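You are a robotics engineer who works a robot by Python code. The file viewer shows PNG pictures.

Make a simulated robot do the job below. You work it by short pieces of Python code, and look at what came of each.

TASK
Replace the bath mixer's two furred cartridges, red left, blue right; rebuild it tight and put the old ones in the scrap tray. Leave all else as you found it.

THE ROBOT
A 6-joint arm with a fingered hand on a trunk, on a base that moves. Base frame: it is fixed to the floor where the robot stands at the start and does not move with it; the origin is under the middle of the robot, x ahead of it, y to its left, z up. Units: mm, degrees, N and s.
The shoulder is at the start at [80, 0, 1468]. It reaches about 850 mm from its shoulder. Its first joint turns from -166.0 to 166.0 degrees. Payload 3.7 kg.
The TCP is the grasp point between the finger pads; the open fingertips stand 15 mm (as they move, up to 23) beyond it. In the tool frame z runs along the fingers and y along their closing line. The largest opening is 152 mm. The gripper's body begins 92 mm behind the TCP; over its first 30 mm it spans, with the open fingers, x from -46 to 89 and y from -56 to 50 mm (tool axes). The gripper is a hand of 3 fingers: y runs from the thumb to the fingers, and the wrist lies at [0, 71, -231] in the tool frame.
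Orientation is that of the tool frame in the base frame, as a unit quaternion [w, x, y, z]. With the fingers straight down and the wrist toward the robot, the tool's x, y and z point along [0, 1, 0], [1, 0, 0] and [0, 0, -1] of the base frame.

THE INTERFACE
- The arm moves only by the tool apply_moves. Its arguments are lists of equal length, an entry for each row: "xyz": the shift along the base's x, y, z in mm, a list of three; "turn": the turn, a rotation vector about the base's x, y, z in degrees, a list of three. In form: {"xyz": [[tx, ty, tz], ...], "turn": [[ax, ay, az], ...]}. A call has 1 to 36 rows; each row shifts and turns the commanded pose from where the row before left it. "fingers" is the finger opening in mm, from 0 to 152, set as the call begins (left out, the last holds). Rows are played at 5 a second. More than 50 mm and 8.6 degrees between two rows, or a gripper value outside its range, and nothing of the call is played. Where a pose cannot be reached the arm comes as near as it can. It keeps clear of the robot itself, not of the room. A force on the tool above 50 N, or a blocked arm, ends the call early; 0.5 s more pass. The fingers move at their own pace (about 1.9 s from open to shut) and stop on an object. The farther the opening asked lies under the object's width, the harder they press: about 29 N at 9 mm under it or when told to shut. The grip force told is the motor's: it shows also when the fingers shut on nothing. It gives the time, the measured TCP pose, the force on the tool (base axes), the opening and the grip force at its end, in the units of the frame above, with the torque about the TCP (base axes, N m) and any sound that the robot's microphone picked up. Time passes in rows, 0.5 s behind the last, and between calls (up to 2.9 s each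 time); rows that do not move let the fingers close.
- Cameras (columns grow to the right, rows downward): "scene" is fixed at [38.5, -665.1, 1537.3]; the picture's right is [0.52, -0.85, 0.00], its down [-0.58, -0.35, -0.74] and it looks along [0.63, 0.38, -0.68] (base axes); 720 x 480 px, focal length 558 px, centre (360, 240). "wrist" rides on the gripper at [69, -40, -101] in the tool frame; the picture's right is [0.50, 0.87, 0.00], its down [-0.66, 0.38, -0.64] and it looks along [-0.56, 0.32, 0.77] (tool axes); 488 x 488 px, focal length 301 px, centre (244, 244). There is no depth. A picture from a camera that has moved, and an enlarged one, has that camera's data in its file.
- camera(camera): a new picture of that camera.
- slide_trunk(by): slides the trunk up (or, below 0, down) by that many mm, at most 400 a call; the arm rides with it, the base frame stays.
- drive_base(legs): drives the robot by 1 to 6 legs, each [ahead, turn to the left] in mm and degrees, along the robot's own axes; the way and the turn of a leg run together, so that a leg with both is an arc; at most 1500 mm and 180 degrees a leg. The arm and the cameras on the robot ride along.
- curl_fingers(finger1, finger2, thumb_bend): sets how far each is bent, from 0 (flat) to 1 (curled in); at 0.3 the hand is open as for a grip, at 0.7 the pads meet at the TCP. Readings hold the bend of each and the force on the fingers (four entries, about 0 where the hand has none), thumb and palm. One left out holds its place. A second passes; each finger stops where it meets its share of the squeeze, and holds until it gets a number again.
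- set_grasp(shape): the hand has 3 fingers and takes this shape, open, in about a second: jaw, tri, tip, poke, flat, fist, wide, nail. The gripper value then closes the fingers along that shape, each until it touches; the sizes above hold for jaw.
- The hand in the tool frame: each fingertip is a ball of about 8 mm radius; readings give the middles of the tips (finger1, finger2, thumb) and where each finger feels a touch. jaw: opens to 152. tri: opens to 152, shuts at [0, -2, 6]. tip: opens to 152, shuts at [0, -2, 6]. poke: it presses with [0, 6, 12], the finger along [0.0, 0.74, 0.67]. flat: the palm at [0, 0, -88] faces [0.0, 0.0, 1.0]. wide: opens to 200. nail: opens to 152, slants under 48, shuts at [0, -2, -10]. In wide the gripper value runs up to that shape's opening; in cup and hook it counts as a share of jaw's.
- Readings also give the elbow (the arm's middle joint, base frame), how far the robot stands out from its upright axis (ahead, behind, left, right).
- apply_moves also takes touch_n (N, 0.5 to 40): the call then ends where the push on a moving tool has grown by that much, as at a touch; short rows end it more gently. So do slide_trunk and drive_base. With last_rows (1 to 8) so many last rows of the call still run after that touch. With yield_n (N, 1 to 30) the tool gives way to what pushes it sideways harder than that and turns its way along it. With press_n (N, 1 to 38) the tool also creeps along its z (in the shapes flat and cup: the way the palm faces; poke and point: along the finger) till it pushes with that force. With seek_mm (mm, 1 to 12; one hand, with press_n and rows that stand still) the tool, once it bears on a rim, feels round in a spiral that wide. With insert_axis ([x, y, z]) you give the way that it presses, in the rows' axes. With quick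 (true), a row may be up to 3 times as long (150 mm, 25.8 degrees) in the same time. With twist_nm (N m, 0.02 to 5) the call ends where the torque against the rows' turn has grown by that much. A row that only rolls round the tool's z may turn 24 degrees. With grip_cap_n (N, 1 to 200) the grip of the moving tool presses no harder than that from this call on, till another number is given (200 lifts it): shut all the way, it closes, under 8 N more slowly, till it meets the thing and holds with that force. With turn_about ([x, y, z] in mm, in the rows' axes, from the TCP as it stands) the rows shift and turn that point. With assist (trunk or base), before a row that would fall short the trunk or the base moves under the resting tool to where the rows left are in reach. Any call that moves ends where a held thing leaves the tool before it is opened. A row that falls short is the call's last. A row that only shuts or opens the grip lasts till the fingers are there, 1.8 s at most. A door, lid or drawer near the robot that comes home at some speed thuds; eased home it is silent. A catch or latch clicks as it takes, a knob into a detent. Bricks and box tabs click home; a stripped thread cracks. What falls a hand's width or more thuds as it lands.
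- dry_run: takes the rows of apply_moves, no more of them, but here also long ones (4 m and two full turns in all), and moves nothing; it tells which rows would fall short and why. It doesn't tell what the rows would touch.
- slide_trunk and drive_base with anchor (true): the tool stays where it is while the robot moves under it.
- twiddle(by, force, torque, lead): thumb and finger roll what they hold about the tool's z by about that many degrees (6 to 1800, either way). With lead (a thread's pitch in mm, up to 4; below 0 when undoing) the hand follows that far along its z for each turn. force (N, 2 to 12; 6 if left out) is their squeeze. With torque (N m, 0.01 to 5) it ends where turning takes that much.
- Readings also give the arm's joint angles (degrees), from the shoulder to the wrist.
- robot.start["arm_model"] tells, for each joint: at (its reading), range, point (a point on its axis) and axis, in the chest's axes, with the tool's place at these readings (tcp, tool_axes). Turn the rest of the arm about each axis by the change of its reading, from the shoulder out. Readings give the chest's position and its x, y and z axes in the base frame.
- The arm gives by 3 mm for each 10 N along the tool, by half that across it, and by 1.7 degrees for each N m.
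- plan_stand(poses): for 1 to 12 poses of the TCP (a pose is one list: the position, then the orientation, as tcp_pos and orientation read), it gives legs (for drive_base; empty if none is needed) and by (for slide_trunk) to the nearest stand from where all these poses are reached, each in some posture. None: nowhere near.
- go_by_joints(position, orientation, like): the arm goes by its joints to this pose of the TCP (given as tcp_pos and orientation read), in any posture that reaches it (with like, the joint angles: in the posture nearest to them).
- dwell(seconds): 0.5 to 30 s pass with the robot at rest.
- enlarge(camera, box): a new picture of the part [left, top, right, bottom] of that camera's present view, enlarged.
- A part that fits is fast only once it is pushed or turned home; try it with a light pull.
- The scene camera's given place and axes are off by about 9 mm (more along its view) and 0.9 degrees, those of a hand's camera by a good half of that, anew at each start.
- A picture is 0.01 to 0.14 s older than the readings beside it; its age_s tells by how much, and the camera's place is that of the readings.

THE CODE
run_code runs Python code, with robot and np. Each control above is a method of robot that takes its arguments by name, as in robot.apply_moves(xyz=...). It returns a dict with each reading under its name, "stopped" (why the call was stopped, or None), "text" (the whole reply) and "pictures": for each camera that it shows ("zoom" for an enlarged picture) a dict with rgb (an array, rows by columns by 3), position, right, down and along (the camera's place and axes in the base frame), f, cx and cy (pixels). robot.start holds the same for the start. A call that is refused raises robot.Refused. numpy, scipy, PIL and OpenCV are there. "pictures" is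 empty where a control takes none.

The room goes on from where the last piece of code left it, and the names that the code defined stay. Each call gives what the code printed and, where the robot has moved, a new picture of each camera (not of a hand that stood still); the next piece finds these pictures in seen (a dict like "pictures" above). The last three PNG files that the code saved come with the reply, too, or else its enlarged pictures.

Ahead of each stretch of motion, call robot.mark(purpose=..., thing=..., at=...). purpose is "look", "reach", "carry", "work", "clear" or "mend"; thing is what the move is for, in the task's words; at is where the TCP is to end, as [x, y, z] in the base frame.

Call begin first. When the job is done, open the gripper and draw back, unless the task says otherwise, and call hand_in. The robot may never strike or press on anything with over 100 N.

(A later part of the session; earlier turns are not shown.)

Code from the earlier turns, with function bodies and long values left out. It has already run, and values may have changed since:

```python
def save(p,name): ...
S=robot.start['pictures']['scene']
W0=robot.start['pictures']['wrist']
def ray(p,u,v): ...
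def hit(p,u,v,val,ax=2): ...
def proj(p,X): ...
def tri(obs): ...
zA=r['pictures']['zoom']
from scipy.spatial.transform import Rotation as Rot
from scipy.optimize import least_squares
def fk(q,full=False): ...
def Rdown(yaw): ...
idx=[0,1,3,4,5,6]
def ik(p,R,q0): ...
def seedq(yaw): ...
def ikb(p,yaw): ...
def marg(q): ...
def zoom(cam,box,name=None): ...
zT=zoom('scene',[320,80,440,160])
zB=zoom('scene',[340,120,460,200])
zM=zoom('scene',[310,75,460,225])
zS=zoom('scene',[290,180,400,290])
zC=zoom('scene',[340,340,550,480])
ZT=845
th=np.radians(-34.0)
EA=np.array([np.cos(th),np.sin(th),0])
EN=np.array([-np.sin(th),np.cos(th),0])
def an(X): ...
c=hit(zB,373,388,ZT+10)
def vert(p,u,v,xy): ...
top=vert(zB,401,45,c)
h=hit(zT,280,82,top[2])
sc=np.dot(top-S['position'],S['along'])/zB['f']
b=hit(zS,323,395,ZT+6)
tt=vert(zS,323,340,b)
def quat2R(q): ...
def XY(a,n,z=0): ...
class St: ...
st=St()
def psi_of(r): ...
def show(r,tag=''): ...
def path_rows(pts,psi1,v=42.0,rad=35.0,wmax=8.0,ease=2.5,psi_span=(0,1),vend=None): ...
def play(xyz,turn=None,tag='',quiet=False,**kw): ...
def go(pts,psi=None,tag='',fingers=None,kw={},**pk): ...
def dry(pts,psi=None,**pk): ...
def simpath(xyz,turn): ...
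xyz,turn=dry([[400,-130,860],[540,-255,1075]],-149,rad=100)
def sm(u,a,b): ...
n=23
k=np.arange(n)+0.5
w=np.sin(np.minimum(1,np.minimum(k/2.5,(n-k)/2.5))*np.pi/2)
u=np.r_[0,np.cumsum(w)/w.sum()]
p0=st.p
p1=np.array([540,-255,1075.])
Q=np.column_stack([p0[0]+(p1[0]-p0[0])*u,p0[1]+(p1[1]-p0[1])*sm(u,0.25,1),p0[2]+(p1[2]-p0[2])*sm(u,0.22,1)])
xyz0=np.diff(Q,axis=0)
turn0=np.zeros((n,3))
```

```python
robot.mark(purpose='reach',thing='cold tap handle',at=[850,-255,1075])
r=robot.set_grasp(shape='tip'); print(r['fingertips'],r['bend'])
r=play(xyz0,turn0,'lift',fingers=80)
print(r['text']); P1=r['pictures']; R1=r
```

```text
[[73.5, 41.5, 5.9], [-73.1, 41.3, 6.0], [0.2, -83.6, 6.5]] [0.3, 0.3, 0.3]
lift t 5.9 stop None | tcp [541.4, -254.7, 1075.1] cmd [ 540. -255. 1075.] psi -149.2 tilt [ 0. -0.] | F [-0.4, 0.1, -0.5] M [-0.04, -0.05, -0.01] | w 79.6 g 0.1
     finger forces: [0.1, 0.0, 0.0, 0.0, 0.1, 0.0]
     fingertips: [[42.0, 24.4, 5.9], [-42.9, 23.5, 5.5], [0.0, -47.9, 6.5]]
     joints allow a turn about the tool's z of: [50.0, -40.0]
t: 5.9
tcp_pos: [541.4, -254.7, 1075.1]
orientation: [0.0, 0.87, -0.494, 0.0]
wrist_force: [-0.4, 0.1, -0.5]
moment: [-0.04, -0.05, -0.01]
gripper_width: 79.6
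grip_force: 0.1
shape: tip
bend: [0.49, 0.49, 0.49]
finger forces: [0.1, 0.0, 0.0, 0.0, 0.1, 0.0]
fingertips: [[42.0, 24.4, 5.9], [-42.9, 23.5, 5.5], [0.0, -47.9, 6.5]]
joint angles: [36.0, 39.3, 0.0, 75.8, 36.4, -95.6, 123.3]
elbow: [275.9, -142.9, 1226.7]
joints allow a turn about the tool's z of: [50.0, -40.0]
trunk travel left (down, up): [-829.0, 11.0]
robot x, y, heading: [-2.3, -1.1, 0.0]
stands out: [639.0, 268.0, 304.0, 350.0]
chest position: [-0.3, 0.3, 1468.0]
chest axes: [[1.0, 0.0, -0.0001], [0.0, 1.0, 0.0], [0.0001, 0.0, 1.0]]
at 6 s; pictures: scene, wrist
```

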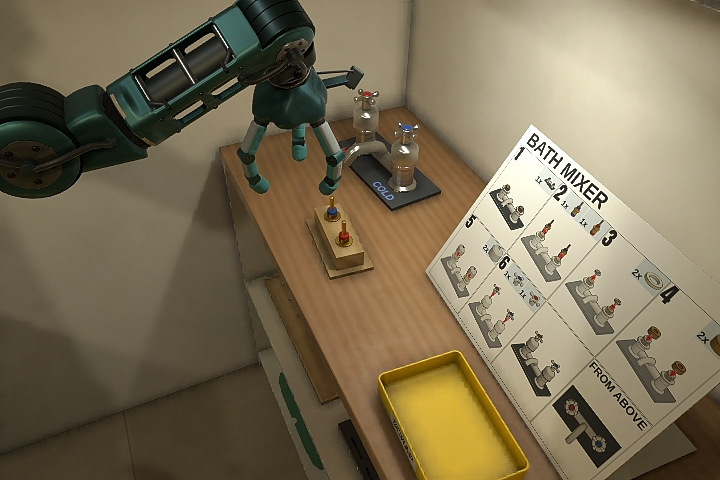

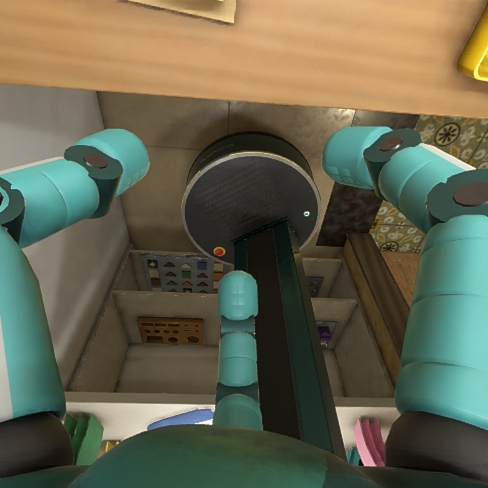

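```python
w=seen['wrist']; W1=w
z1=zoom('wrist',[190,0,280,60],'a.png')
zs1=zoom('scene',[225,120,365,210],'b.png')
print(tri([(w,235,23),(zS,293,426)]))
for ZT_ in (835,845,855): print(ZT_,an(hit(w,0,82,ZT_)),an(hit(w,487,119,ZT_)))
for uv in [(181,205),(200,168),(250,152),(295,165),(321,205),(219,252)]:
    print(uv,[hit(w,*uv,z).round() for z in (150,200,250)])
print([an(hit(w,*uv,0)) for uv in [(250,131),(200,150),(300,150)]])
R=quat2R(R1['orientation'])
for t in R1['fingertips']: print(proj(zs1,np.array(R1['tcp_pos'])+R@np.array(t)), proj(w,np.array(R1['tcp_pos'])+R@np.array(t)))
```

```text
(array([ 591.15, -269.68,  822.39]), [array([-2.3,  5.3]), array([11.7,  0.4])])
835 [577.39 340.79 835.  ] [ 584.22 -176.2   835.  ]
845 [580.11 333.68 845.  ] [ 586.74 -168.17  845.  ]
855 [582.82 326.57 855.  ] [ 589.25 -160.13  855.  ]
(181, 205) [array([157., 252., 150.]), array([179., 225., 200.]), array([201., 199., 250.])]
(200, 168) [array([252.,  94., 150.]), array([270.,  75., 200.]), array([287.,  56., 250.])]
(250, 152) [array([217., -96., 150.]), array([ 236., -106.,  200.]), array([ 255., -115.,  250.])]
(295, 165) [array([  93., -216.,  150.]), array([ 118., -220.,  200.]), array([ 144., -224.,  250.])]
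(321, 205) [array([-117., -240.,  150.]), array([ -82., -242.,  200.]), array([ -46., -245.,  250.])]
(219, 252) [array([-132.,  254.,  150.]), array([-96., 227., 200.]), array([-59., 200., 250.])]
[array([253.96,  41.39,   0.  ]), array([160.9 , 235.59,   0.  ]), array([ 194.93, -167.45,    0.  ])]
[524.06 347.85] [352.3 174.2]
[209.2  342.49] [242.11 297.02]
[392.07 196.19] [138.15 173.96]
at 6 s; pictures: a.png, b.png
```

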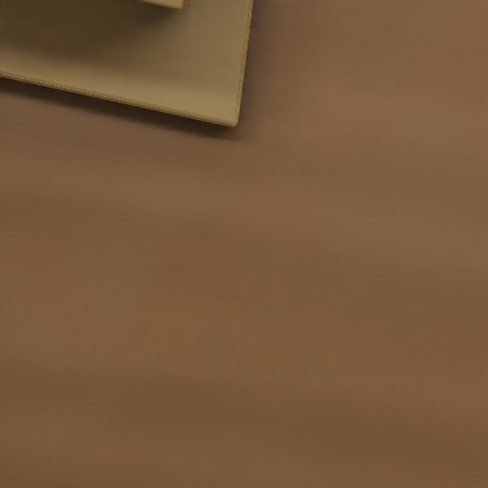

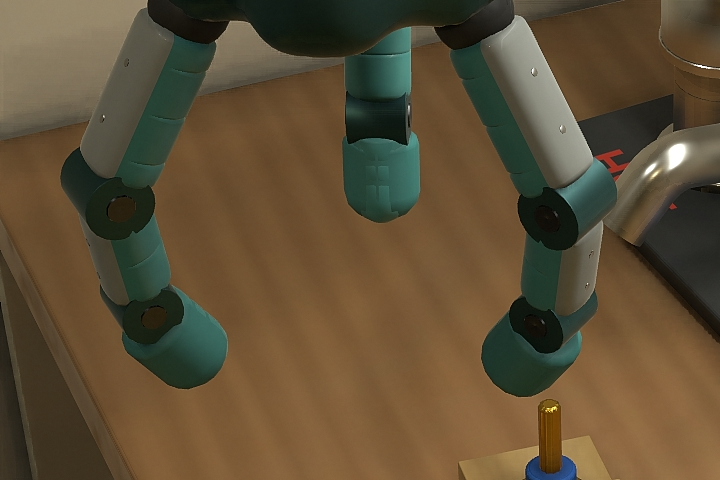

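```python
X,e=tri([(W0,449,60),(zA,302,318)]);print('low shelf corner',an(X),e)
X,e=tri([(W0,305,223),(S,322.5,402.5)]);print('board corner',an(X),e)
X,e=tri([(W0,406,97),(zA,387,386)]);print('card',an(X),e)
for z in (60,80,100,120): print(z,an(hit(W0,112,222,z)),an(hit(W0,448,60,z)))
for z in (440,460,480,500): print(z,an(hit(W0,70,297,z)),an(hit(W0,432,147,z)),an(hit(zA,260,78,z)))
for chest in (1468,1430,1400,1370):
  for bx,by in ((310,0),(320,20)):
    out=[]
    for nm,p,ps in (('hotlow',(950,-122,905),-149),('hothi',(950,-122,1030),-149),('coldlow',(878,-254,905),-149),('stand',(645,-262,880),-180),('standhi',(645,-262,990),-180),('park',(760,-60,830),-149),('parkhi',(760,-60,1000),-149),('tray',(445,-510,870),-225)):
        v=np.array(p,float)-[bx,by,chest]; az=np.degrees(np.arctan2(v[1],v[0]-80))
        q,e=ik(v,Rdown(ps),np.array([-az,40,0,60,35,-70,130]))
        out.append(f"{nm}:{'%d/el%d'%(marg(q),q[3]) if e<1 else '-%d'%e}")
    print(chest,bx,by,*out)
```

```text
low shelf corner [545.55 550.09  94.47] [array([1.4, 0.6]), array([-1.2,  3.4])]
board corner [609.77 129.69 397.78] [array([0.8, 0.5]), array([-0.3,  0.8])]
card [593.   456.75  80.34] [array([1.8, 1. ]), array([-2.1,  5.4])]
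60 [ 571.36 -495.58   60.  ] [555.48 561.03  60.  ]
80 [ 563.09 -479.55   80.  ] [547.59 551.85  80.  ]
100 [ 554.83 -463.52  100.  ] [539.71 542.67 100.  ]
120 [ 546.56 -447.49  120.  ] [531.82 533.49 120.  ]
440 [ 537.84 -427.93  440.  ] [522.69 358.49 440.  ] [549.91 526.77 440.  ]
460 [ 524.18 -401.55  460.  ] [509.69 350.54 460.  ] [547.25 507.51 460.  ]
480 [ 510.52 -375.18  480.  ] [496.69 342.59 480.  ] [544.59 488.25 480.  ]
500 [ 496.86 -348.81  500.  ] [483.69 334.63 500.  ] [541.92 469.   500.  ]
1468 310 0 hotlow:-10 hothi:40/el57 coldlow:-5 stand:43/el89 standhi:23/el110 park:52/el76 parkhi:25/el111 tray:40/el42
1468 320 20 hotlow:-8 hothi:38/el59 coldlow:-7 stand:42/el87 standhi:22/el108 park:54/el76 parkhi:23/el112 tray:22/el24
1430 310 0 hotlow:27/el29 hothi:34/el63 coldlow:34/el36 stand:36/el98 standhi:16/el116 park:47/el86 parkhi:17/el117 tray:46/el56
1430 320 20 hotlow:31/el33 hothi:32/el65 coldlow:31/el33 stand:35/el95 standhi:15/el114 park:47/el86 parkhi:16/el117 tray:44/el46
1400 310 0 hotlow:41/el43 hothi:29/el67 coldlow:40/el47 stand:31/el103 standhi:11/el120 park:43/el93 parkhi:12/el120 tray:41/el64
1400 320 20 hotlow:43/el45 hothi:28/el68 coldlow:39/el45 stand:30/el101 standhi:10/el117 park:41/el93 parkhi:10/el121 tray:45/el56
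1370 310 0 hotlow:44/el51 hothi:25/el70 coldlow:34/el55 stand:26/el109 standhi:5/el123 park:38/el99 parkhi:6/el123 tray:38/el71
1370 320 20 hotlow:43/el53 hothi:24/el71 coldlow:34/el53 stand:24/el106 standhi:5/el121 park:36/el99 parkhi:5/el124 tray:41/el63
at 6 s; pictures: none, as the robot has not moved
```

```python
robot.mark(purpose='reach',thing='cold tap handle',at=[840,-255,1075])
r=robot.drive_base(legs=[[300,0]])
st.r=r; st.p=np.array(r['tcp_pos'],float); st.psi=psi_of(r)
print(r['text']); R2=r
```

```text
t: 8.1
tcp_pos: [841.8, -254.3, 1076.4]
orientation: [0.0, 0.869, -0.494, 0.0]
wrist_force: [-0.1, -0.2, 1.0]
moment: [-0.01, -0.03, 0.0]
gripper_width: 79.6
grip_force: 0.1
shape: tip
bend: [0.49, 0.49, 0.49]
finger forces: [0.0, 0.0, 0.0, 0.0, 0.0, 0.1]
fingertips: [[42.0, 24.4, 5.9], [-42.9, 23.5, 5.5], [0.0, -47.9, 6.5]]
joint angles: [36.0, 39.2, 0.0, 75.9, 36.5, -95.7, 123.2]
elbow: [578.6, -143.7, 1225.4]
trunk travel left (down, up): [-829.0, 11.0]
robot x, y, heading: [300.9, -0.5, -0.1]
stands out: [636.0, 268.0, 304.0, 350.0]
chest position: [301.1, -0.7, 1467.9]
chest axes: [[1.0, 0.0, 0.0021], [0.0, 1.0, 0.0], [-0.0021, 0.0, 1.0]]
at 8 s; pictures: scene, wrist
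```

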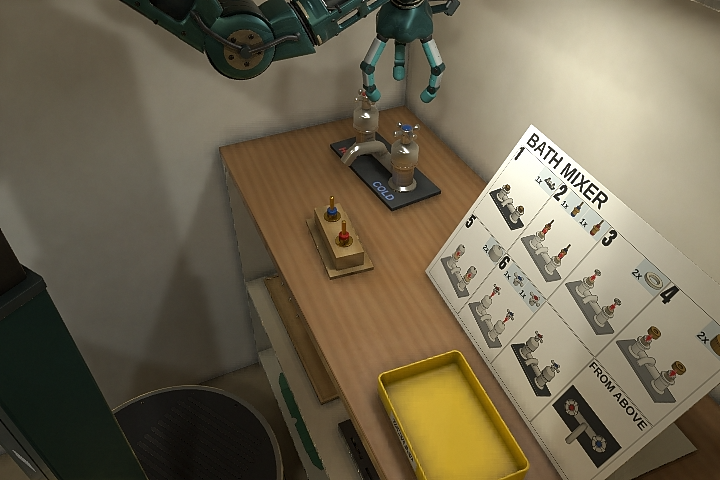

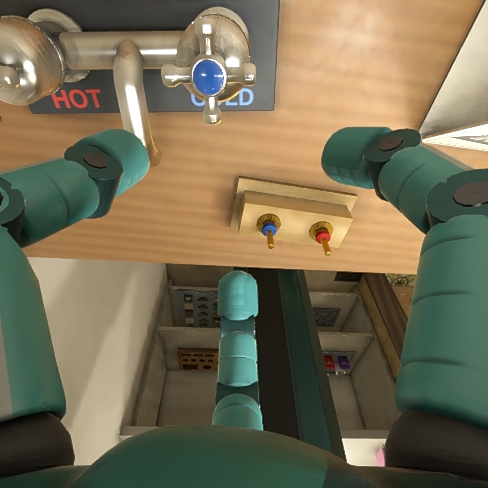

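```python
W2=seen['wrist']
w2a=zoom('wrist',[150,5,290,145],'a.png')
w2b=zoom('wrist',[225,150,365,290],'b.png')
zs2=zoom('scene',[340,30,470,150],'c.png')
R=quat2R(R2['orientation'])
for t in R2['fingertips']: print(proj(zs2,np.array(R2['tcp_pos'])+R@np.array(t)))
print(tri([(W2,208,77),(zB,401,45)]))
```

```text
[437.35 259.83]
[239.86 256.8 ]
[333.13 183.04]
(array([ 887.02, -252.39,  967.06]), [array([-0.6,  0.7]), array([1.6, 0.3])])
at 8 s; pictures: a.png, b.png, c.png
```

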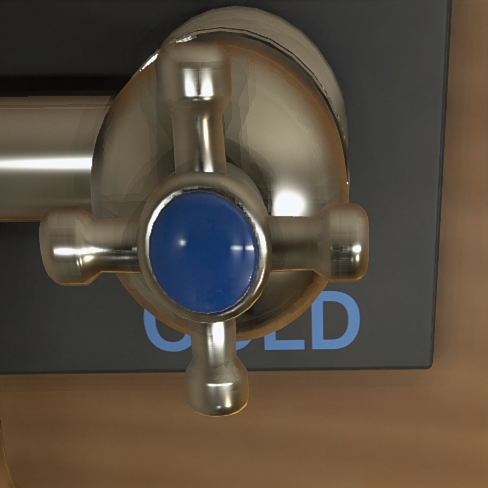

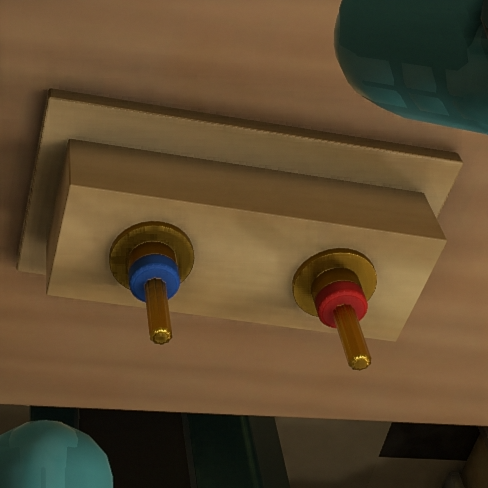

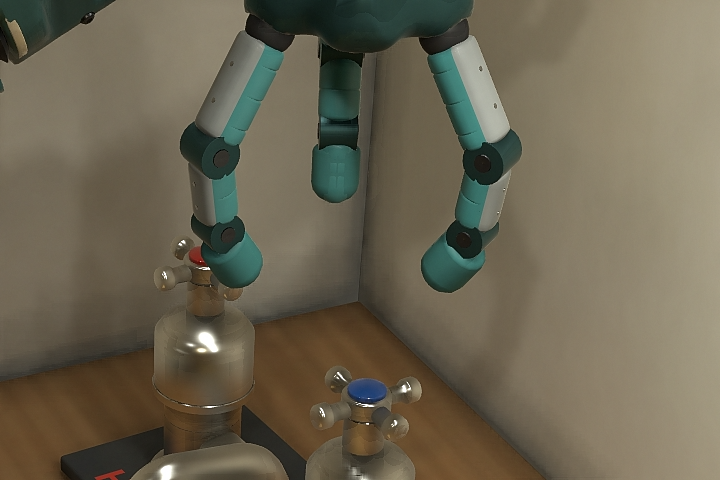

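```python
wt=zoom('wrist',[60,105,170,215],'a.png')
wf1=zoom('wrist',[305,105,415,215],'b.png')
wf2=zoom('wrist',[185,250,295,360],'c.png')
```

```text
at 8 s; pictures: a.png, b.png, c.png
```

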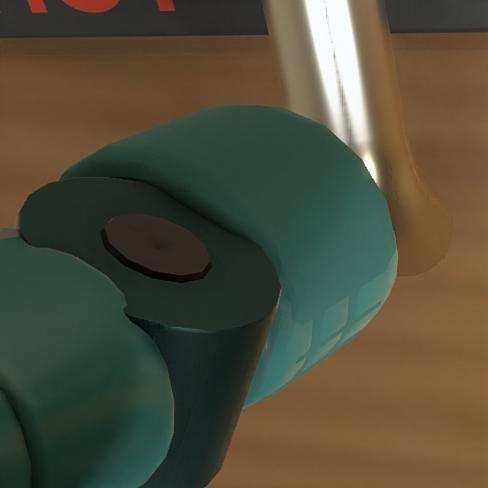

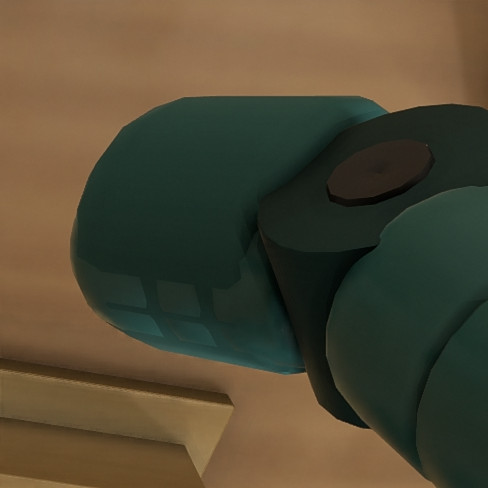

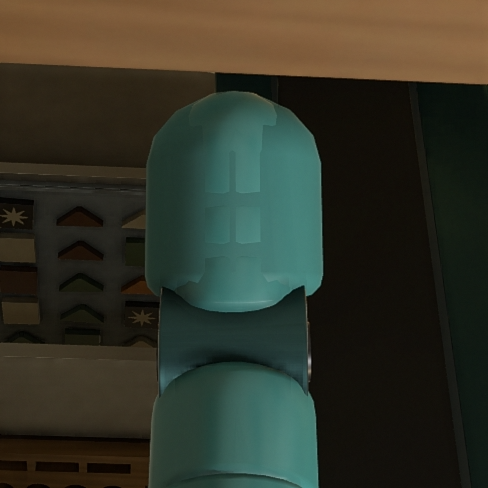

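```python
def toolpose(r): return np.array(r['tcp_pos'],float),quat2R(r['orientation'])
def camR(p):
    M=np.column_stack([p['right'],p['down'],p['along']]).astype(float)
    U,_,Vt=np.linalg.svd(M);return U@Vt
def corr(p,x6):
    M=camR(p);q=dict(p);q['position']=np.array(p['position'])+M@x6[:3]
    M2=M@Rot.from_rotvec(np.radians(x6[3:])).as_matrix()
    q['right'],q['down'],q['along']=M2.T;return q
def isS(p): return np.linalg.norm(np.array(p['position'])-S['position'])<1
PTS={
'cap':[(w2a,203,253),(zB,401,45)],
'plate':[(w2a,433,367),(zM,381,427)],
'sb_fl':[(w2b,50,91),(zS,358,139)],'sb_fr':[(w2b,460,155),(zS,484,380)],'sb_nl':[(w2b,19,268),(zS,189,173)],'sb_nr':[(z1,236,123),(zS,293,426)],
'st_fl':[(w2b,70,184),(zS,338,100)],'st_fr':[(w2b,446,239),(zS,442,313)],'st_nl':[(w2b,47,293),(zS,226,123)],'st_nr':[(w2b,396,341),(zS,323,340)],
'spB':[(w2b,161,336),(zS,302,74)],'spR':[(w2b,359,362),(zS,355,181)],
'bL':[(w2a,65,247),(zB,356,28)],'bR':[(w2a,345,241),(zB,442,100)],'bF':[(w2a,193,70),(zB,464,44)],'bN':[(w2a,217,388),(zB,333,83)]}
TIPS=[(zs1,R1,0,523,357),(zs1,R1,1,188,349),(zs1,R1,2,381,185),(zs2,R2,0,445,268),(zs2,R2,1,238,263),(zs2,R2,2,335,180),(wf1,R2,0,198,222),(wf2,R2,1,234,180),(wt,R2,2,268,235)]
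LEVEL=[['sb_fl','sb_fr','sb_nl','sb_nr'],['st_fl','st_fr','st_nl','st_nr'],['spB','spR'],['bL','bR','bF','bN']]
KNOWN=[]
def ba():
    names=list(PTS)
    def f(x):
        xs,xw,dv=x[:6],x[6:12],x[12:14];X=dict(zip(names,x[14:].reshape(-1,3)));res=[]
        def ob(p,P,u,v,sig):
            q=corr(p,xs if isS(p) else xw);d=np.linalg.norm(P-q['position'])
            res.extend((proj(q,P)-[u,v])*d/p['f']/sig)
        for k in names:
            for p,u,v in PTS[k]: ob(p,X[k],u,v,0.6)
        for p,r,i,u,v in TIPS:
            t=np.array(r['fingertips'][i],float);e=t[:2]/np.linalg.norm(t[:2]);t=t+np.r_[e*dv[0],dv[1]]
            P,R=toolpose(r);ob(p,P+R@t,u,v,1.0)
        for g in LEVEL:
            z=np.array([X[k][2] for k in g]);res.extend((z-z.mean())/0.3)
        for k,ax,val,sig in KNOWN: res.append((X[k][ax]-val)/sig)
        res.extend(xs/[5,5,8,.6,.6,.6]);res.extend(xw/[3,3,4,.35,.35,.35]);res.extend(dv/4)
        return np.array(res)
    x0=np.r_[np.zeros(14),np.concatenate([tri(PTS[k])[0] for k in names])]
    s=least_squares(f,x0,loss='soft_l1');C=np.linalg.inv(s.jac.T@s.jac);sd=np.sqrt(np.diag(C))
    print('scene',s.x[:6],sd[:6]);print('wrist',s.x[6:12],sd[6:12]);print('dv',s.x[12:14],'rms',np.sqrt(np.mean(s.fun**2)),'max',np.abs(s.fun).max())
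    X=dict(zip(names,s.x[14:].reshape(-1,3)))
    for i,k in enumerate(names): print(k,X[k],sd[14+3*i:17+3*i])
    st.xs,st.xw=s.x[:6],s.x[6:12];return X
XB=ba()
def C(p): return corr(p,st.xs if isS(p) else st.xw)
```

```text
scene [-0.77 -4.59  8.91 -0.21  0.31 -1.1 ] [3.22 3.94 4.41 0.22 0.22 0.19]
wrist [ 3.52  4.97  2.63 -0.06  0.35  0.14] [0.97 2.45 2.86 0.29 0.28 0.2 ]
dv [2.58 2.08] rms 0.6554706728976589 max 2.607187476391654
cap [ 879.97 -255.24  972.44] [0.9  0.81 3.82]
plate [ 802.17 -275.03  836.18] [1.35 1.17 4.06]
sb_fl [ 749.35 -201.26  830.44] [1.71 1.56 4.11]
sb_fr [ 650.28 -325.19  830.39] [1.61 1.35 4.09]
sb_nl [ 686.91 -151.21  830.62] [1.66 1.48 4.11]
sb_nr [ 586.83 -275.02  830.48] [1.4  1.16 4.13]
st_fl [ 731.39 -200.06  864.8 ] [1.48 1.28 3.94]
st_fr [ 643.3  -308.16  864.7 ] [1.51 1.25 3.94]
st_nl [ 692.57 -168.64  864.71] [1.44 1.3  3.95]
st_nr [ 604.75 -277.15  864.76] [1.61 1.3  3.95]
spB [ 689.83 -211.11  911.42] [1.28 1.07 3.83]
spR [ 646.13 -265.4   911.36] [1.39 1.09 3.82]
bL [ 891.89 -232.87  965.47] [0.95 0.88 3.8 ]
bR [ 868.39 -277.03  965.57] [0.91 0.8  3.79]
bF [ 902.29 -267.11  965.49] [0.96 0.8  3.8 ]
bN [ 858.18 -243.35  965.56] [0.9  0.83 3.79]
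at 8 s; pictures: none, as the robot has not moved
```

```python
def dirv(a): return np.array([np.cos(np.radians(a)),np.sin(np.radians(a)),0])
COLD=np.array([880.1,-255.1,0])
tg=COLD+4*dirv(151.8)+[0,0,971]
robot.mark(purpose='reach',thing='cold tap handle',at=tg.round(1).tolist())
r=robot.slide_trunk(by=-66); st.r=r; st.p=np.array(r['tcp_pos'],float); show(r,'trunk'); print(r['chest position'])
W3=robot.camera(camera='wrist')['pictures']['wrist']; R3=r
w3a=zoom('wrist',[120,0,300,180],'a.png')
r=go([tg+[0,0,30],tg],psi=-148.2,tag='to handle',v=20,rad=18); R4=r
zs4=zoom('scene',[350,85,470,165],'b.png')
w4a=zoom('wrist',[120,110,360,350],'c.png')
```

```text
trunk t 9.5 stop None | tcp [844.7, -255.8, 1009.2] cmd [ 844.7 -255.8 1009.2] psi -149.2 tilt [-0.06 -0.1 ] | F [0.1, 0.5, -0.9] M [-0.01, 0.02, -0.01] | w 79.6 g 0.1
     finger forces: [0.0, 0.0, 0.1, 0.1, 0.0, 0.0]
     fingertips: [[42.0, 24.4, 5.9], [-42.9, 23.5, 5.5], [0.0, -47.9, 6.5]]
[303.9, 0.7, 1403.2]
to handle t 10.9 stop None | tcp [876.0, -251.9, 970.8] cmd [ 876.57 -253.21  971.  ] psi -148.2 tilt [-0.46  0.12] | F [0.9, -0.4, 0.3] M [0.02, -0.06, 0.05] | w 79.6 g 0.0
     finger forces: [0.0, 0.0, 0.0, 0.1, 0.1, 0.0]
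     fingertips: [[42.0, 24.4, 5.9], [-42.9, 23.5, 5.5], [0.0, -47.9, 6.5]]
     joints allow a turn about the tool's z of: [50.0, -40.0]
at 11 s; pictures: scene, wrist, a.png, b.png, c.png
```

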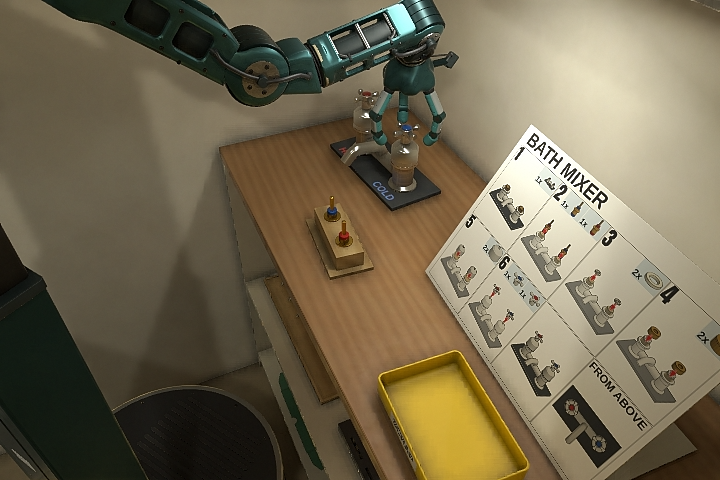

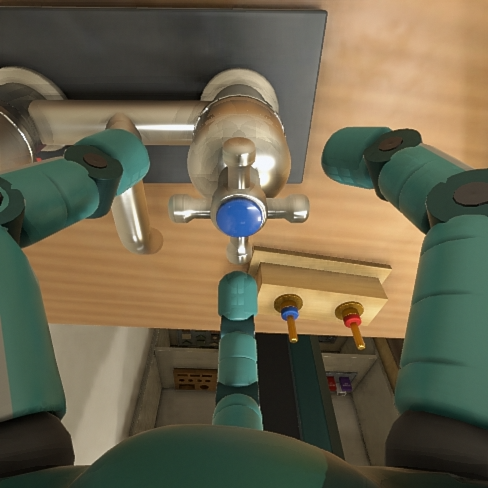

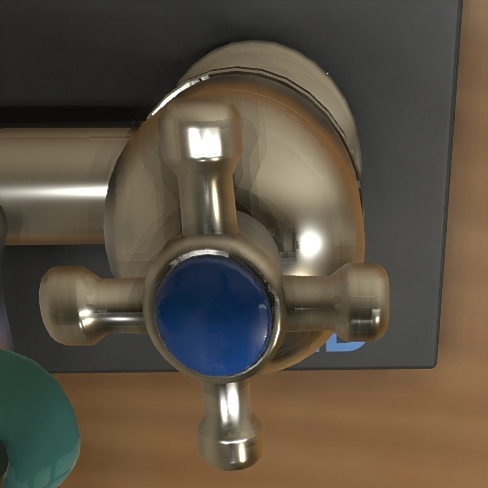

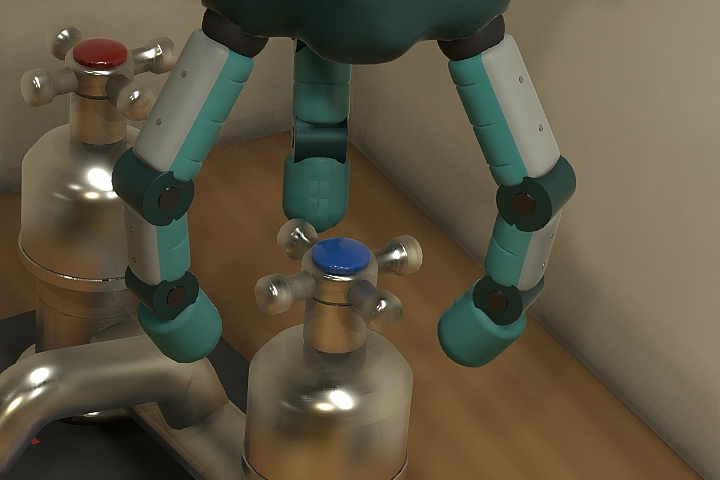

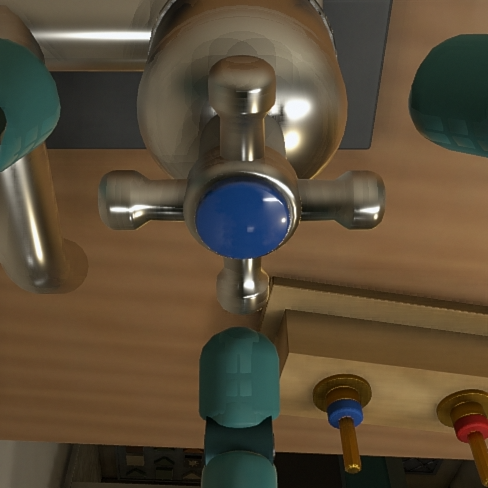

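```python
for k,o in dict(cap=[(w3a,213,313),(w4a,242,219)],bL=[(w3a,70,306),(w4a,124,200)],bR=[(w3a,360,302),(w4a,360,199)],bF=[(w3a,201,137),(w4a,242,88)],bN=[(w3a,231,440),(w4a,243,288)],plate=[(w3a,436,366),(w4a,371,148)],sb_fl=[(w4a,273,278)],spB=[(w4a,352,467)]).items(): PTS[k]+=o
TIPS+=[(zs4,R4,0,473,335),(zs4,R4,1,188,330),(zs4,R4,2,316,198)]
XB=ba()
P,R=toolpose(R4)
for t in R4['fingertips']: print(P+R@np.array(t))
```

```text
scene [-0.38 -4.15  9.12 -0.13  0.27 -1.06] [2.78 3.6  4.22 0.19 0.18 0.17]
wrist [ 2.56  5.06  2.52 -0.29  0.58  0.26] [0.78 2.28 2.66 0.2  0.19 0.13]
dv [2.63 1.38] rms 0.7717406286003796 max 4.139160826435784
cap [ 879.51 -255.15  973.72] [0.72 0.64 3.44]
plate [ 801.1  -275.13  838.32] [0.96 0.78 3.53]
sb_fl [ 748.83 -202.15  832.62] [1.17 0.94 3.53]
sb_fr [ 649.22 -325.25  832.59] [1.31 1.1  3.53]
sb_nl [ 685.9  -151.63  832.82] [1.45 1.13 3.55]
sb_nr [ 585.54 -275.09  832.73] [0.97 0.85 3.55]
st_fl [ 730.5  -200.29  866.83] [1.22 0.99 3.48]
st_fr [ 642.34 -308.22  866.74] [1.24 1.05 3.47]
st_nl [ 691.72 -168.94  866.74] [1.23 1.01 3.48]
st_nr [ 603.78 -277.29  866.82] [1.35 1.11 3.47]
spB [ 689.1  -211.21  913.19] [1.12 0.84 3.42]
spR [ 645.32 -265.45  913.14] [1.18 0.96 3.42]
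bL [ 891.08 -233.18  966.92] [0.71 0.67 3.41]
bR [ 867.99 -276.68  966.99] [0.7  0.63 3.41]
bF [ 901.04 -266.81  967.02] [0.72 0.64 3.42]
bN [ 857.68 -243.4   966.99] [0.73 0.64 3.41]
[ 877.39 -300.44  964.78]
[ 833.36 -227.85  965.69]
[ 916.64 -226.61  964.03]
at 11 s; pictures: none, as the robot has not moved
```

```python
COLD=np.array([879.5,-255.1,0])
def hold(n=1,**kw): return play(np.zeros((n,3)),**kw)
r=hold(1,fingers=40,tag='close handle')
z=zoom('scene',[350,85,470,165],'b.png')
z=zoom('wrist',[120,110,360,350],'c.png')
```

```text
close handle t 12.2 stop None | tcp [879.7, -255.9, 969.2] cmd [ 876.57 -253.21  971.  ] psi -148.2 tilt [-0.04  0.16] | F [4.2, -2.2, 1.1] M [0.02, -0.02, -0.03] | w 37.2 g 11.1
     mean force: [1.17, -0.94, 0.05]
     finger forces: [16.4, 17.0, 0.0, 0.1, 14.7, 0.0]
     fingertips: [[13.4, 7.7, -0.3], [-13.4, 7.0, -0.1], [0.2, -15.0, 0.2]]
     touch: [[13.7, 9.6, -2.6], [-12.7, 9.6, -4.7], [-1.1, -15.1, -7.1]]
     joints allow a turn about the tool's z of: [50.0, -40.0]
at 12 s; pictures: scene, wrist, b.png, c.png
```

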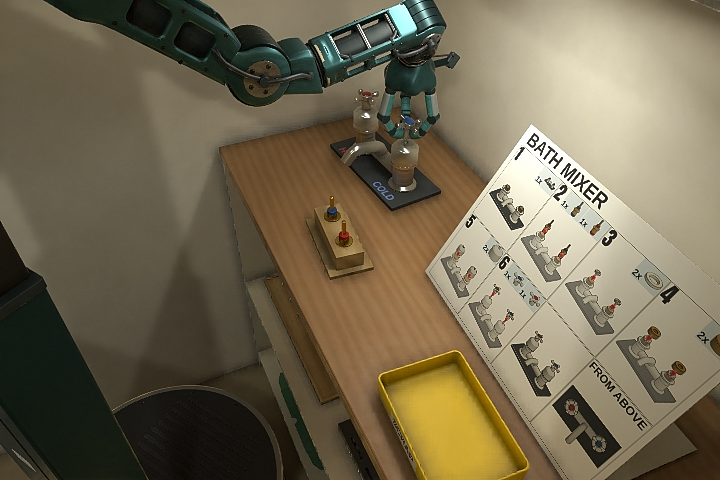

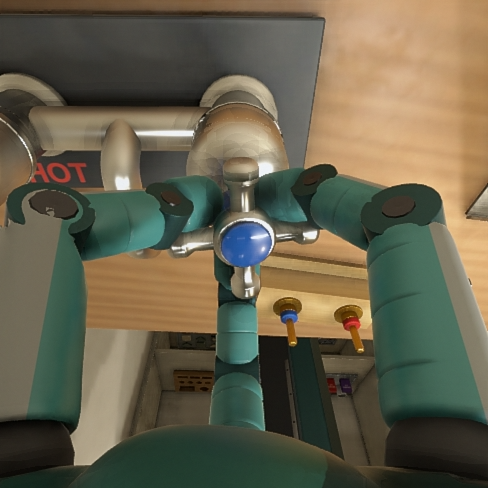

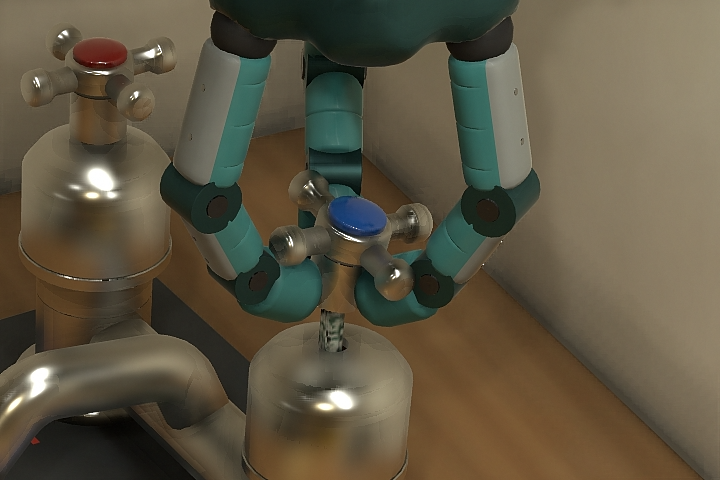

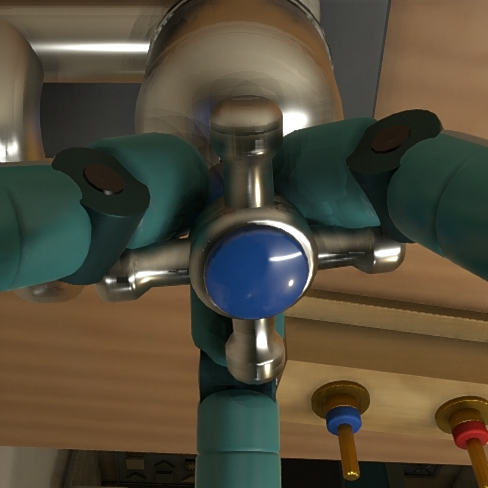

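```python
R5=st.r
s5=zoom('scene',[375,105,441,149],'a.png')
w5=zoom('wrist',[160,145,330,315],'b.png')
print(R5['text'])
```

```text
t: 12.2
tcp_pos: [879.7, -255.9, 969.2]
orientation: [-0.001, 0.874, -0.486, -0.001]
wrist_force: [4.2, -2.2, 1.1]
mean force: [1.17, -0.94, 0.05]
moment: [0.02, -0.02, -0.03]
gripper_width: 37.2
grip_force: 11.1
shape: tip
bend: [0.69, 0.7, 0.62]
finger forces: [16.4, 17.0, 0.0, 0.1, 14.7, 0.0]
fingertips: [[13.4, 7.7, -0.3], [-13.4, 7.0, -0.1], [0.2, -15.0, 0.2]]
touch: [[13.7, 9.6, -2.6], [-12.7, 9.6, -4.7], [-1.1, -15.1, -7.1]]
joint angles: [33.8, 43.3, 0.0, 59.3, 35.9, -84.8, 116.8]
elbow: [599.4, -146.1, 1178.0]
joints allow a turn about the tool's z of: [50.0, -40.0]
trunk travel left (down, up): [-763.0, 77.0]
robot x, y, heading: [301.0, -0.5, -0.1]
stands out: [674.0, 268.0, 304.0, 352.0]
chest position: [305.5, -2.2, 1402.7]
chest axes: [[1.0, -0.0002, -0.0012], [0.0002, 1.0, 0.0015], [0.0012, -0.0015, 1.0]]
at 12 s; pictures: a.png, b.png
```

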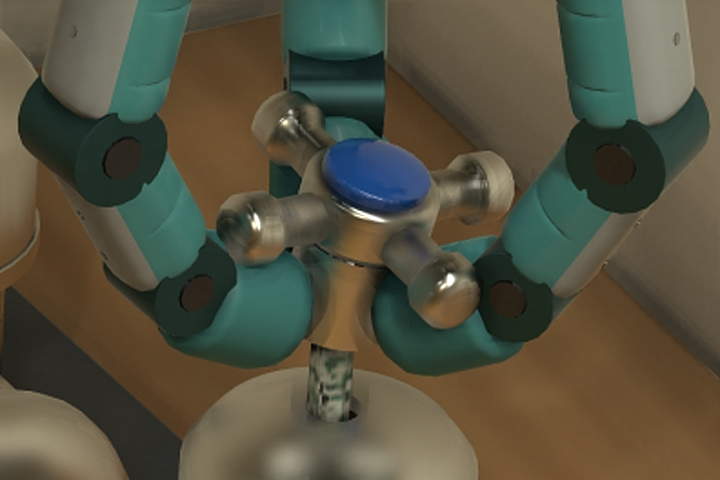

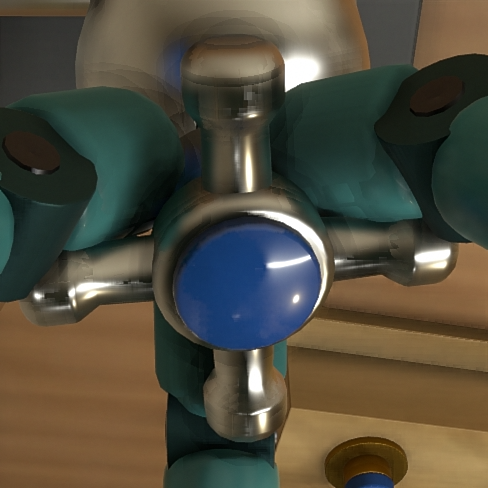

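```python
cs,cw=C(s5),C(w5)
K={}
for k,(a,b) in dict(cap=((377,173),(247,283)),bL=((284,126),(58,288)),bR=((445,290),(425,252)),bF=((482,184),(233,79)),bN=((251,228),(244,404))).items():
    K[k],e=tri([(cs,*a),(cw,*b)]);print(k,K[k],e)
nrm=np.cross(K['bF']-K['bN'],K['bL']-K['bR']);nrm/=np.linalg.norm(nrm);cen=np.mean([K[k] for k in ('bL','bR','bF','bN')],0)
print(nrm,np.degrees(np.arccos(nrm[2])),cen,'bottom',cen-23*nrm)
print('neck bottom seen',vert(cs,335,340,COLD),'shroud top',vert(cs,333,413,COLD))
print('orig neck bottom',vert(C(zB),394,128,COLD),'ring',vert(C(zB),384,248,COLD),'foot',vert(C(zB),373,388,COLD))
HOT=hit(C(zT),280,82,973.7);print('hot',HOT,np.linalg.norm((HOT-COLD)[:2]))
for ZT in (828,830):
  print('tray',[an(hit(C(zC),*q,ZT+40)) for q in [(130,118),(403,33),(652,437)]])
  print('sheet',[an(hit(C(S),*q,ZT)) for q in [(426,272),(560,480)]], 'front edge',[an(hit(C(S),*q,ZT)) for q in [(220,147),(390,480)]], an(hit(C(S),405,107,ZT)))
print('plate',[an(hit(C(zM),*q,838)) for q in [(185,221),(381,427),(539,369)]], 'taps',an(COLD),an(HOT))
print('stand',[an(XB[k]) for k in ('sb_fl','sb_fr','sb_nl','sb_nr')])
print('spout tip',tri([(C(zB),28,255),(C(w4a),45,280)]))
print('plate bottom',vert(C(zM),381,437,XB['plate']),'stand bottom',vert(C(zS),293,435,XB['sb_nr']))
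```

```text
cap [ 880.89 -258.9   988.6 ] [array([-0.4, -0.3]), array([ 0.5, -0.5])]
bL [ 889.81 -235.95  985.95] [array([-0.3, -0.3]), array([ 0.4, -0.4])]
bR [ 867.55 -279.59  979.52] [array([-2.6, -1.2]), array([ 2.7, -2.5])]
bF [ 902.22 -268.7   979.23] [array([-2.2, -1.1]), array([ 2.6, -2.7])]
bN [ 858.13 -246.75  985.43] [array([-1.7, -1.5]), array([ 1.9, -1.9])]
[ 0.05 -0.17  0.98] 10.356826304247514 [ 879.43 -257.75  982.53] bottom [ 878.21 -253.79  959.91]
neck bottom seen [ 879.2  -254.49  954.49] shroud top [ 879.52 -255.15  939.48]
orig neck bottom [ 879.54 -255.18  942.95] ring [ 879.56 -255.23  896.35] foot [ 879.69 -255.49  838.42]
hot [ 949.44 -123.05  973.7 ] 149.42769154159595
tray [array([ 621.09, -130.23,  868.  ]), array([ 745.59, -138.13,  868.  ]), array([ 735.54, -324.9 ,  868.  ])]
sheet [array([801.84,  49.94, 828.  ]), array([ 780.39, -341.96,  828.  ])] front edge [array([563.49, 576.23, 828.  ]), array([ 580.79, -254.82,  828.  ])] [1033.29  576.64  828.  ]
tray [array([ 620.45, -131.4 ,  870.  ]), array([ 744.57, -139.28,  870.  ]), array([ 734.56, -325.49,  870.  ])]
sheet [array([800.73,  48.33, 830.  ]), array([ 779.34, -342.47,  830.  ])] front edge [array([563.05, 573.12, 830.  ]), array([ 580.3 , -255.57,  830.  ])] [1031.51  573.53  830.  ]
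plate [array([791.91, 477.76, 838.  ]), array([818.06, 220.17, 838.  ]), array([936.87, 232.99, 838.  ])] taps [871.79 280.32   0.  ] [855.93 428.91 973.7 ]
stand [array([733.85, 251.15, 832.62]), array([720.1 ,  93.39, 832.59]), array([653.43, 257.84, 832.82]), array([639.26,  99.38, 832.73])]
spout tip (array([ 833.38, -141.05,  880.63]), [array([-8.3, -9.7]), array([ 8. , -7.1])])
plate bottom [ 801.26 -275.45  830.31] stand bottom [ 585.55 -275.1   827.85]
at 12 s; pictures: none, as the robot has not moved
```

```python
from scipy.optimize import minimize
names=['hC','hH','sC','sH','nC','nH','wC','wH']
rad_=dict(h=30,s=27,n=20,w=14); opn=dict(h=80,s=76,n=58,w=42)
tapan=dict(C=an(COLD)[:2],H=an(HOT)[:2])
fd=[np.array([np.cos(np.radians(a)),np.sin(np.radians(a))]) for a in (66,186,306)]
def segd(p,a,b):
    t=np.clip((p-a)@(b-a)/((b-a)@(b-a)),0,1);return np.linalg.norm(p-a-t*(b-a))
obst=[(np.array([770,349.]),15),(np.array([800,352.]),15)]+[(np.array([a,232.]),14) for a in (675,690,705)]
def clear(x):
    X=x.reshape(-1,2);c=[]
    for i,k in enumerate(names):
        L=opn[k[0]]/2+22
        for j,m in enumerate(names):
            if j<i:
                c.append(min(segd(X[j],X[i],X[i]+L*d) for d in fd)-11-rad_[m[0]])
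                c.append(np.linalg.norm(X[i]-X[j])-rad_[k[0]]-rad_[m[0]]-12)
        for o,rr in obst: c.append(min(segd(o,X[i],X[i]+L*d) for d in fd)-11-rr)
        c+= [X[i,0]-615+12,730-X[i,0]+12,478-X[i,1]+12,X[i,1]-262-rad_[k[0]]]
    return np.array(c)
best=None;rs=np.random.RandomState(0)
for it in range(14):
    x0=np.c_[rs.uniform(615,730,8),rs.uniform(290,470,8)].ravel()
    s=minimize(lambda x:sum(np.linalg.norm(p-tapan[k[1]]) for p,k in zip(x.reshape(-1,2),names))/100,x0,constraints=dict(type='ineq',fun=lambda x:(clear(x)-12)/10),method='SLSQP',options=dict(maxiter=60))
    if clear(s.x).min()>11 and (best is None or s.fun<best.fun): best=s
print(best.fun if best is not None else None)
if best is not None:
    for k,p in zip(names,best.x.reshape(-1,2)): print(k,p.round(),XY(*p).round())
```

```text
None
at 12 s; pictures: none, as the robot has not moved
```

```python
def solve(nm,cl,tries=25):
    global names
    names=nm;best=None;rs=np.random.RandomState(1)
    for it in range(tries):
        x0=np.c_[rs.uniform(615,730,len(nm)),rs.uniform(290,470,len(nm))].ravel()
        s=minimize(lambda x:sum(np.linalg.norm(p-tapan[k[1]]) for p,k in zip(x.reshape(-1,2),names))/100,x0,constraints=dict(type='ineq',fun=lambda x:(clear(x)-cl)/10),method='SLSQP',options=dict(maxiter=50))
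        if clear(s.x).min()>cl-1 and (best is None or s.fun<best.fun): best=s
    print(best.fun if best is not None else None)
    if best is not None:
        for k,p in zip(names,best.x.reshape(-1,2)): print(k,p.round(),XY(*p).round())
    return best
import time;t0=time.time()
b7=solve(['hC','hH','sC','sH','nC','nH','wH'],12,10);print(time.time()-t0)
b6=solve(['hC','hH','sC','sH','nH','wH'],12,8);print(time.time()-t0)
```

```text
None
13.374730825424194
13.406674652094765
hC [619. 416.] [746.  -2.   0.]
hH [627. 317.] [697. -88.   0.]
sC [730. 478.] [872. -12.   0.]
sH [705. 373.] [794. -85.   0.]
nH [659. 478.] [814.  28.   0.]
wH [718. 294.] [ 760. -158.    0.]
19.508041620254517
at 12 s; pictures: none, as the robot has not moved
```

```python
ZT=829.0
SPOT=dict(hC=XY(627,317),hH=XY(619,416),sC=XY(705,373),sH=XY(728,476),nH=XY(659,478),wH=XY(718,294),wC=XY(790,150),nC=XY(700,10))
def Z(p,z): return np.array([p[0],p[1],z],float)
robot.mark(purpose='carry',thing='cold tap handle',at=Z(SPOT['hC'],843).round(1).tolist())
pts=[Z(st.p,1008),Z(SPOT['hC'],960),Z(SPOT['hC'],856)]
xyz,turn=path_rows(pts,st.psi,v=36,rad=[22,45],ease=4)
print(xyz.round(1)); print(robot.dry_run(xyz=xyz.round(3).tolist(),turn=turn.round(3).tolist())['text'])
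r=play(xyz,turn,'carry handle')
R6=r
s6=zoom('scene',[230,130,350,210],'a.png')
```

```text
[[  0.    0.    6.9]
 [ -2.9   2.7  18.6]
 [-20.7  19.    4.8]
 [-25.1  23.1  -6.3]
 [-25.5  23.5  -6.8]
 [-25.5  23.5  -6.8]
 [-25.4  23.4  -7.2]
 [-24.7  22.7 -11. ]
 [-21.4  19.8 -19.5]
 [ -8.3   7.7 -31.8]
 [  0.    0.  -29.4]
 [  0.    0.  -19.6]
 [  0.    0.   -6.9]]
every row is in reach
fingertips at the last pose, as now bent (base frame): [[697.0, -103.0, 855.0], [683.0, -79.0, 855.0], [709.0, -79.0, 855.0]]
carry handle t 13.5 stop stopped in row 4: the held thing left the tool; the commanded pose is now the measured one | tcp [864.5, -240.1, 997.8] cmd [ 864.5 -240.1  997.8] psi -148.1 tilt [-0.14  0.21] | F [0.5, 0.4, 1.2] M [-0.02, 0.01, -0.04] | w 40.0 g 0.0
     finger forces: [0.0, 0.1, 0.0, 0.0, 0.0, 0.0]
     fingertips: [[23.9, 13.9, 6.4], [-24.0, 13.6, 5.8], [-0.2, -27.6, 5.5]]
     joints allow a turn about the tool's z of: [50.0, -70.0]
     stopped in row 4: the held thing left the tool; the commanded pose is now the measured one
at 14 s; pictures: scene, wrist, a.png
```

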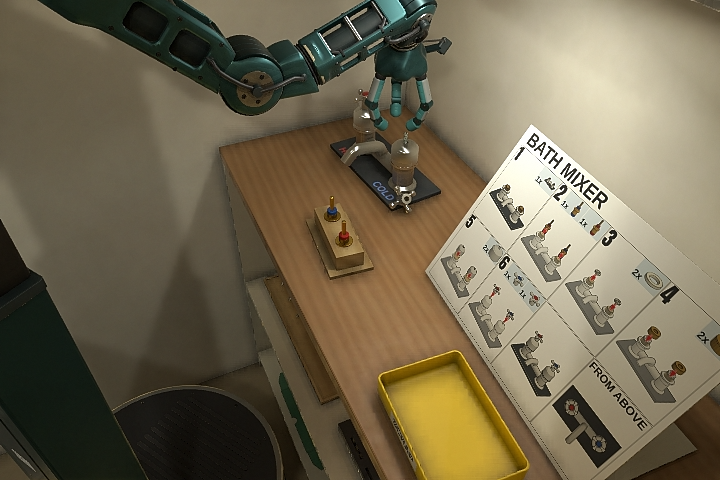

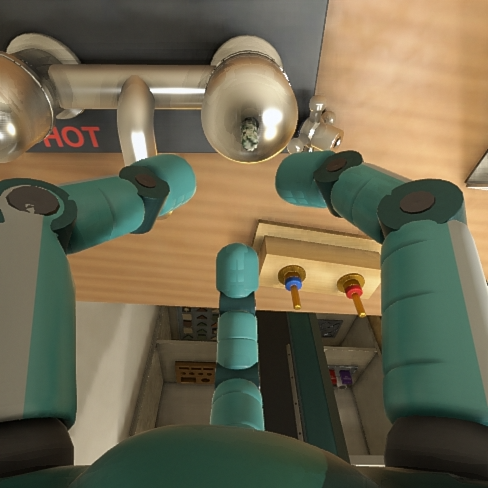

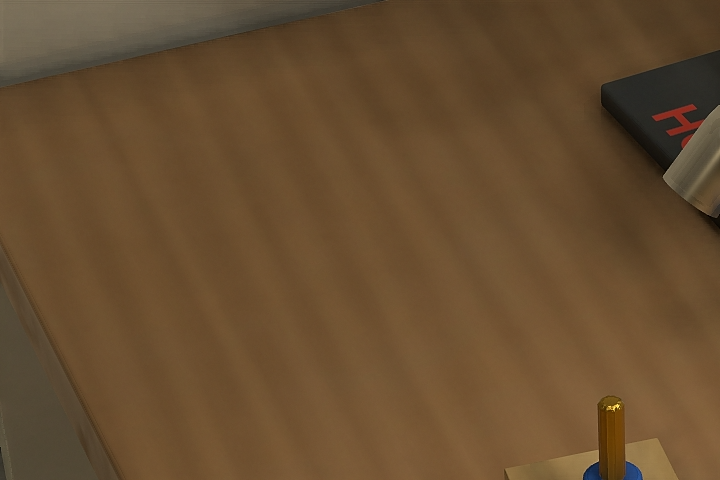

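```python
s7=zoom('scene',[372,175,444,223],'a.png')
w7=zoom('wrist',[270,80,370,180],'b.png')
w7b=zoom('wrist',[190,70,310,190],'c.png')
print(st.r['text'])
```

```text
t: 13.5
tcp_pos: [864.5, -240.1, 997.8]
orientation: [-0.001, 0.874, -0.485, -0.002]
wrist_force: [0.5, 0.4, 1.2]
moment: [-0.02, 0.01, -0.04]
gripper_width: 40.0
grip_force: 0.0
shape: tip
bend: [0.6, 0.6, 0.59]
finger forces: [0.0, 0.1, 0.0, 0.0, 0.0, 0.0]
fingertips: [[23.9, 13.9, 6.4], [-24.0, 13.6, 5.8], [-0.2, -27.6, 5.5]]
joint angles: [33.3, 40.4, 0.0, 71.4, 35.7, -92.1, 122.6]
elbow: [592.3, -136.1, 1167.0]
joints allow a turn about the tool's z of: [50.0, -70.0]
trunk travel left (down, up): [-763.0, 77.0]
robot x, y, heading: [300.9, -0.5, -0.1]
stands out: [661.0, 268.0, 304.0, 337.0]
chest position: [305.5, -1.8, 1402.7]
chest axes: [[1.0, 0.0001, -0.0013], [-0.0001, 1.0, 0.0012], [0.0013, -0.0012, 1.0]]
stopped in row 4: the held thing left the tool; the commanded pose is now the measured one
at 14 s; pictures: a.png, b.png, c.png
```

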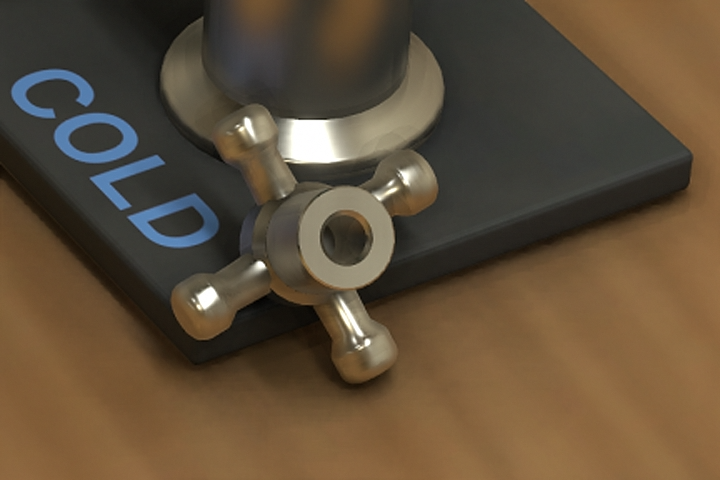

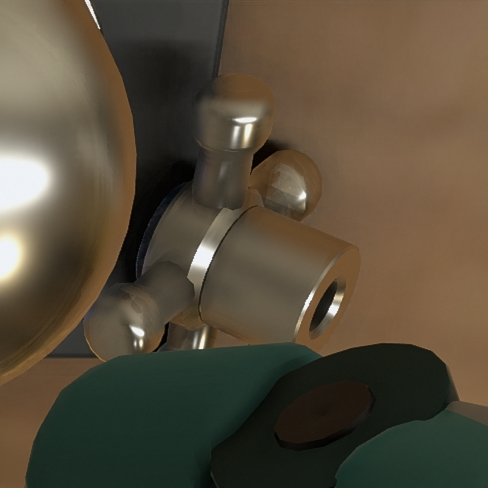

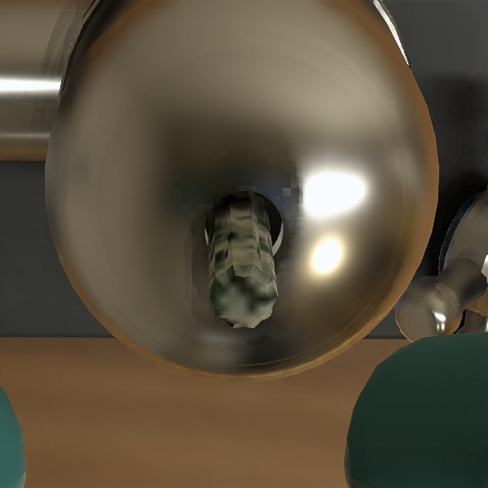

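```python
s7=zoom('scene',[372,175,444,223],'a.png')
w7=zoom('wrist',[270,80,370,180],'b.png')
```

```text
at 14 s; pictures: a.png, b.png
```

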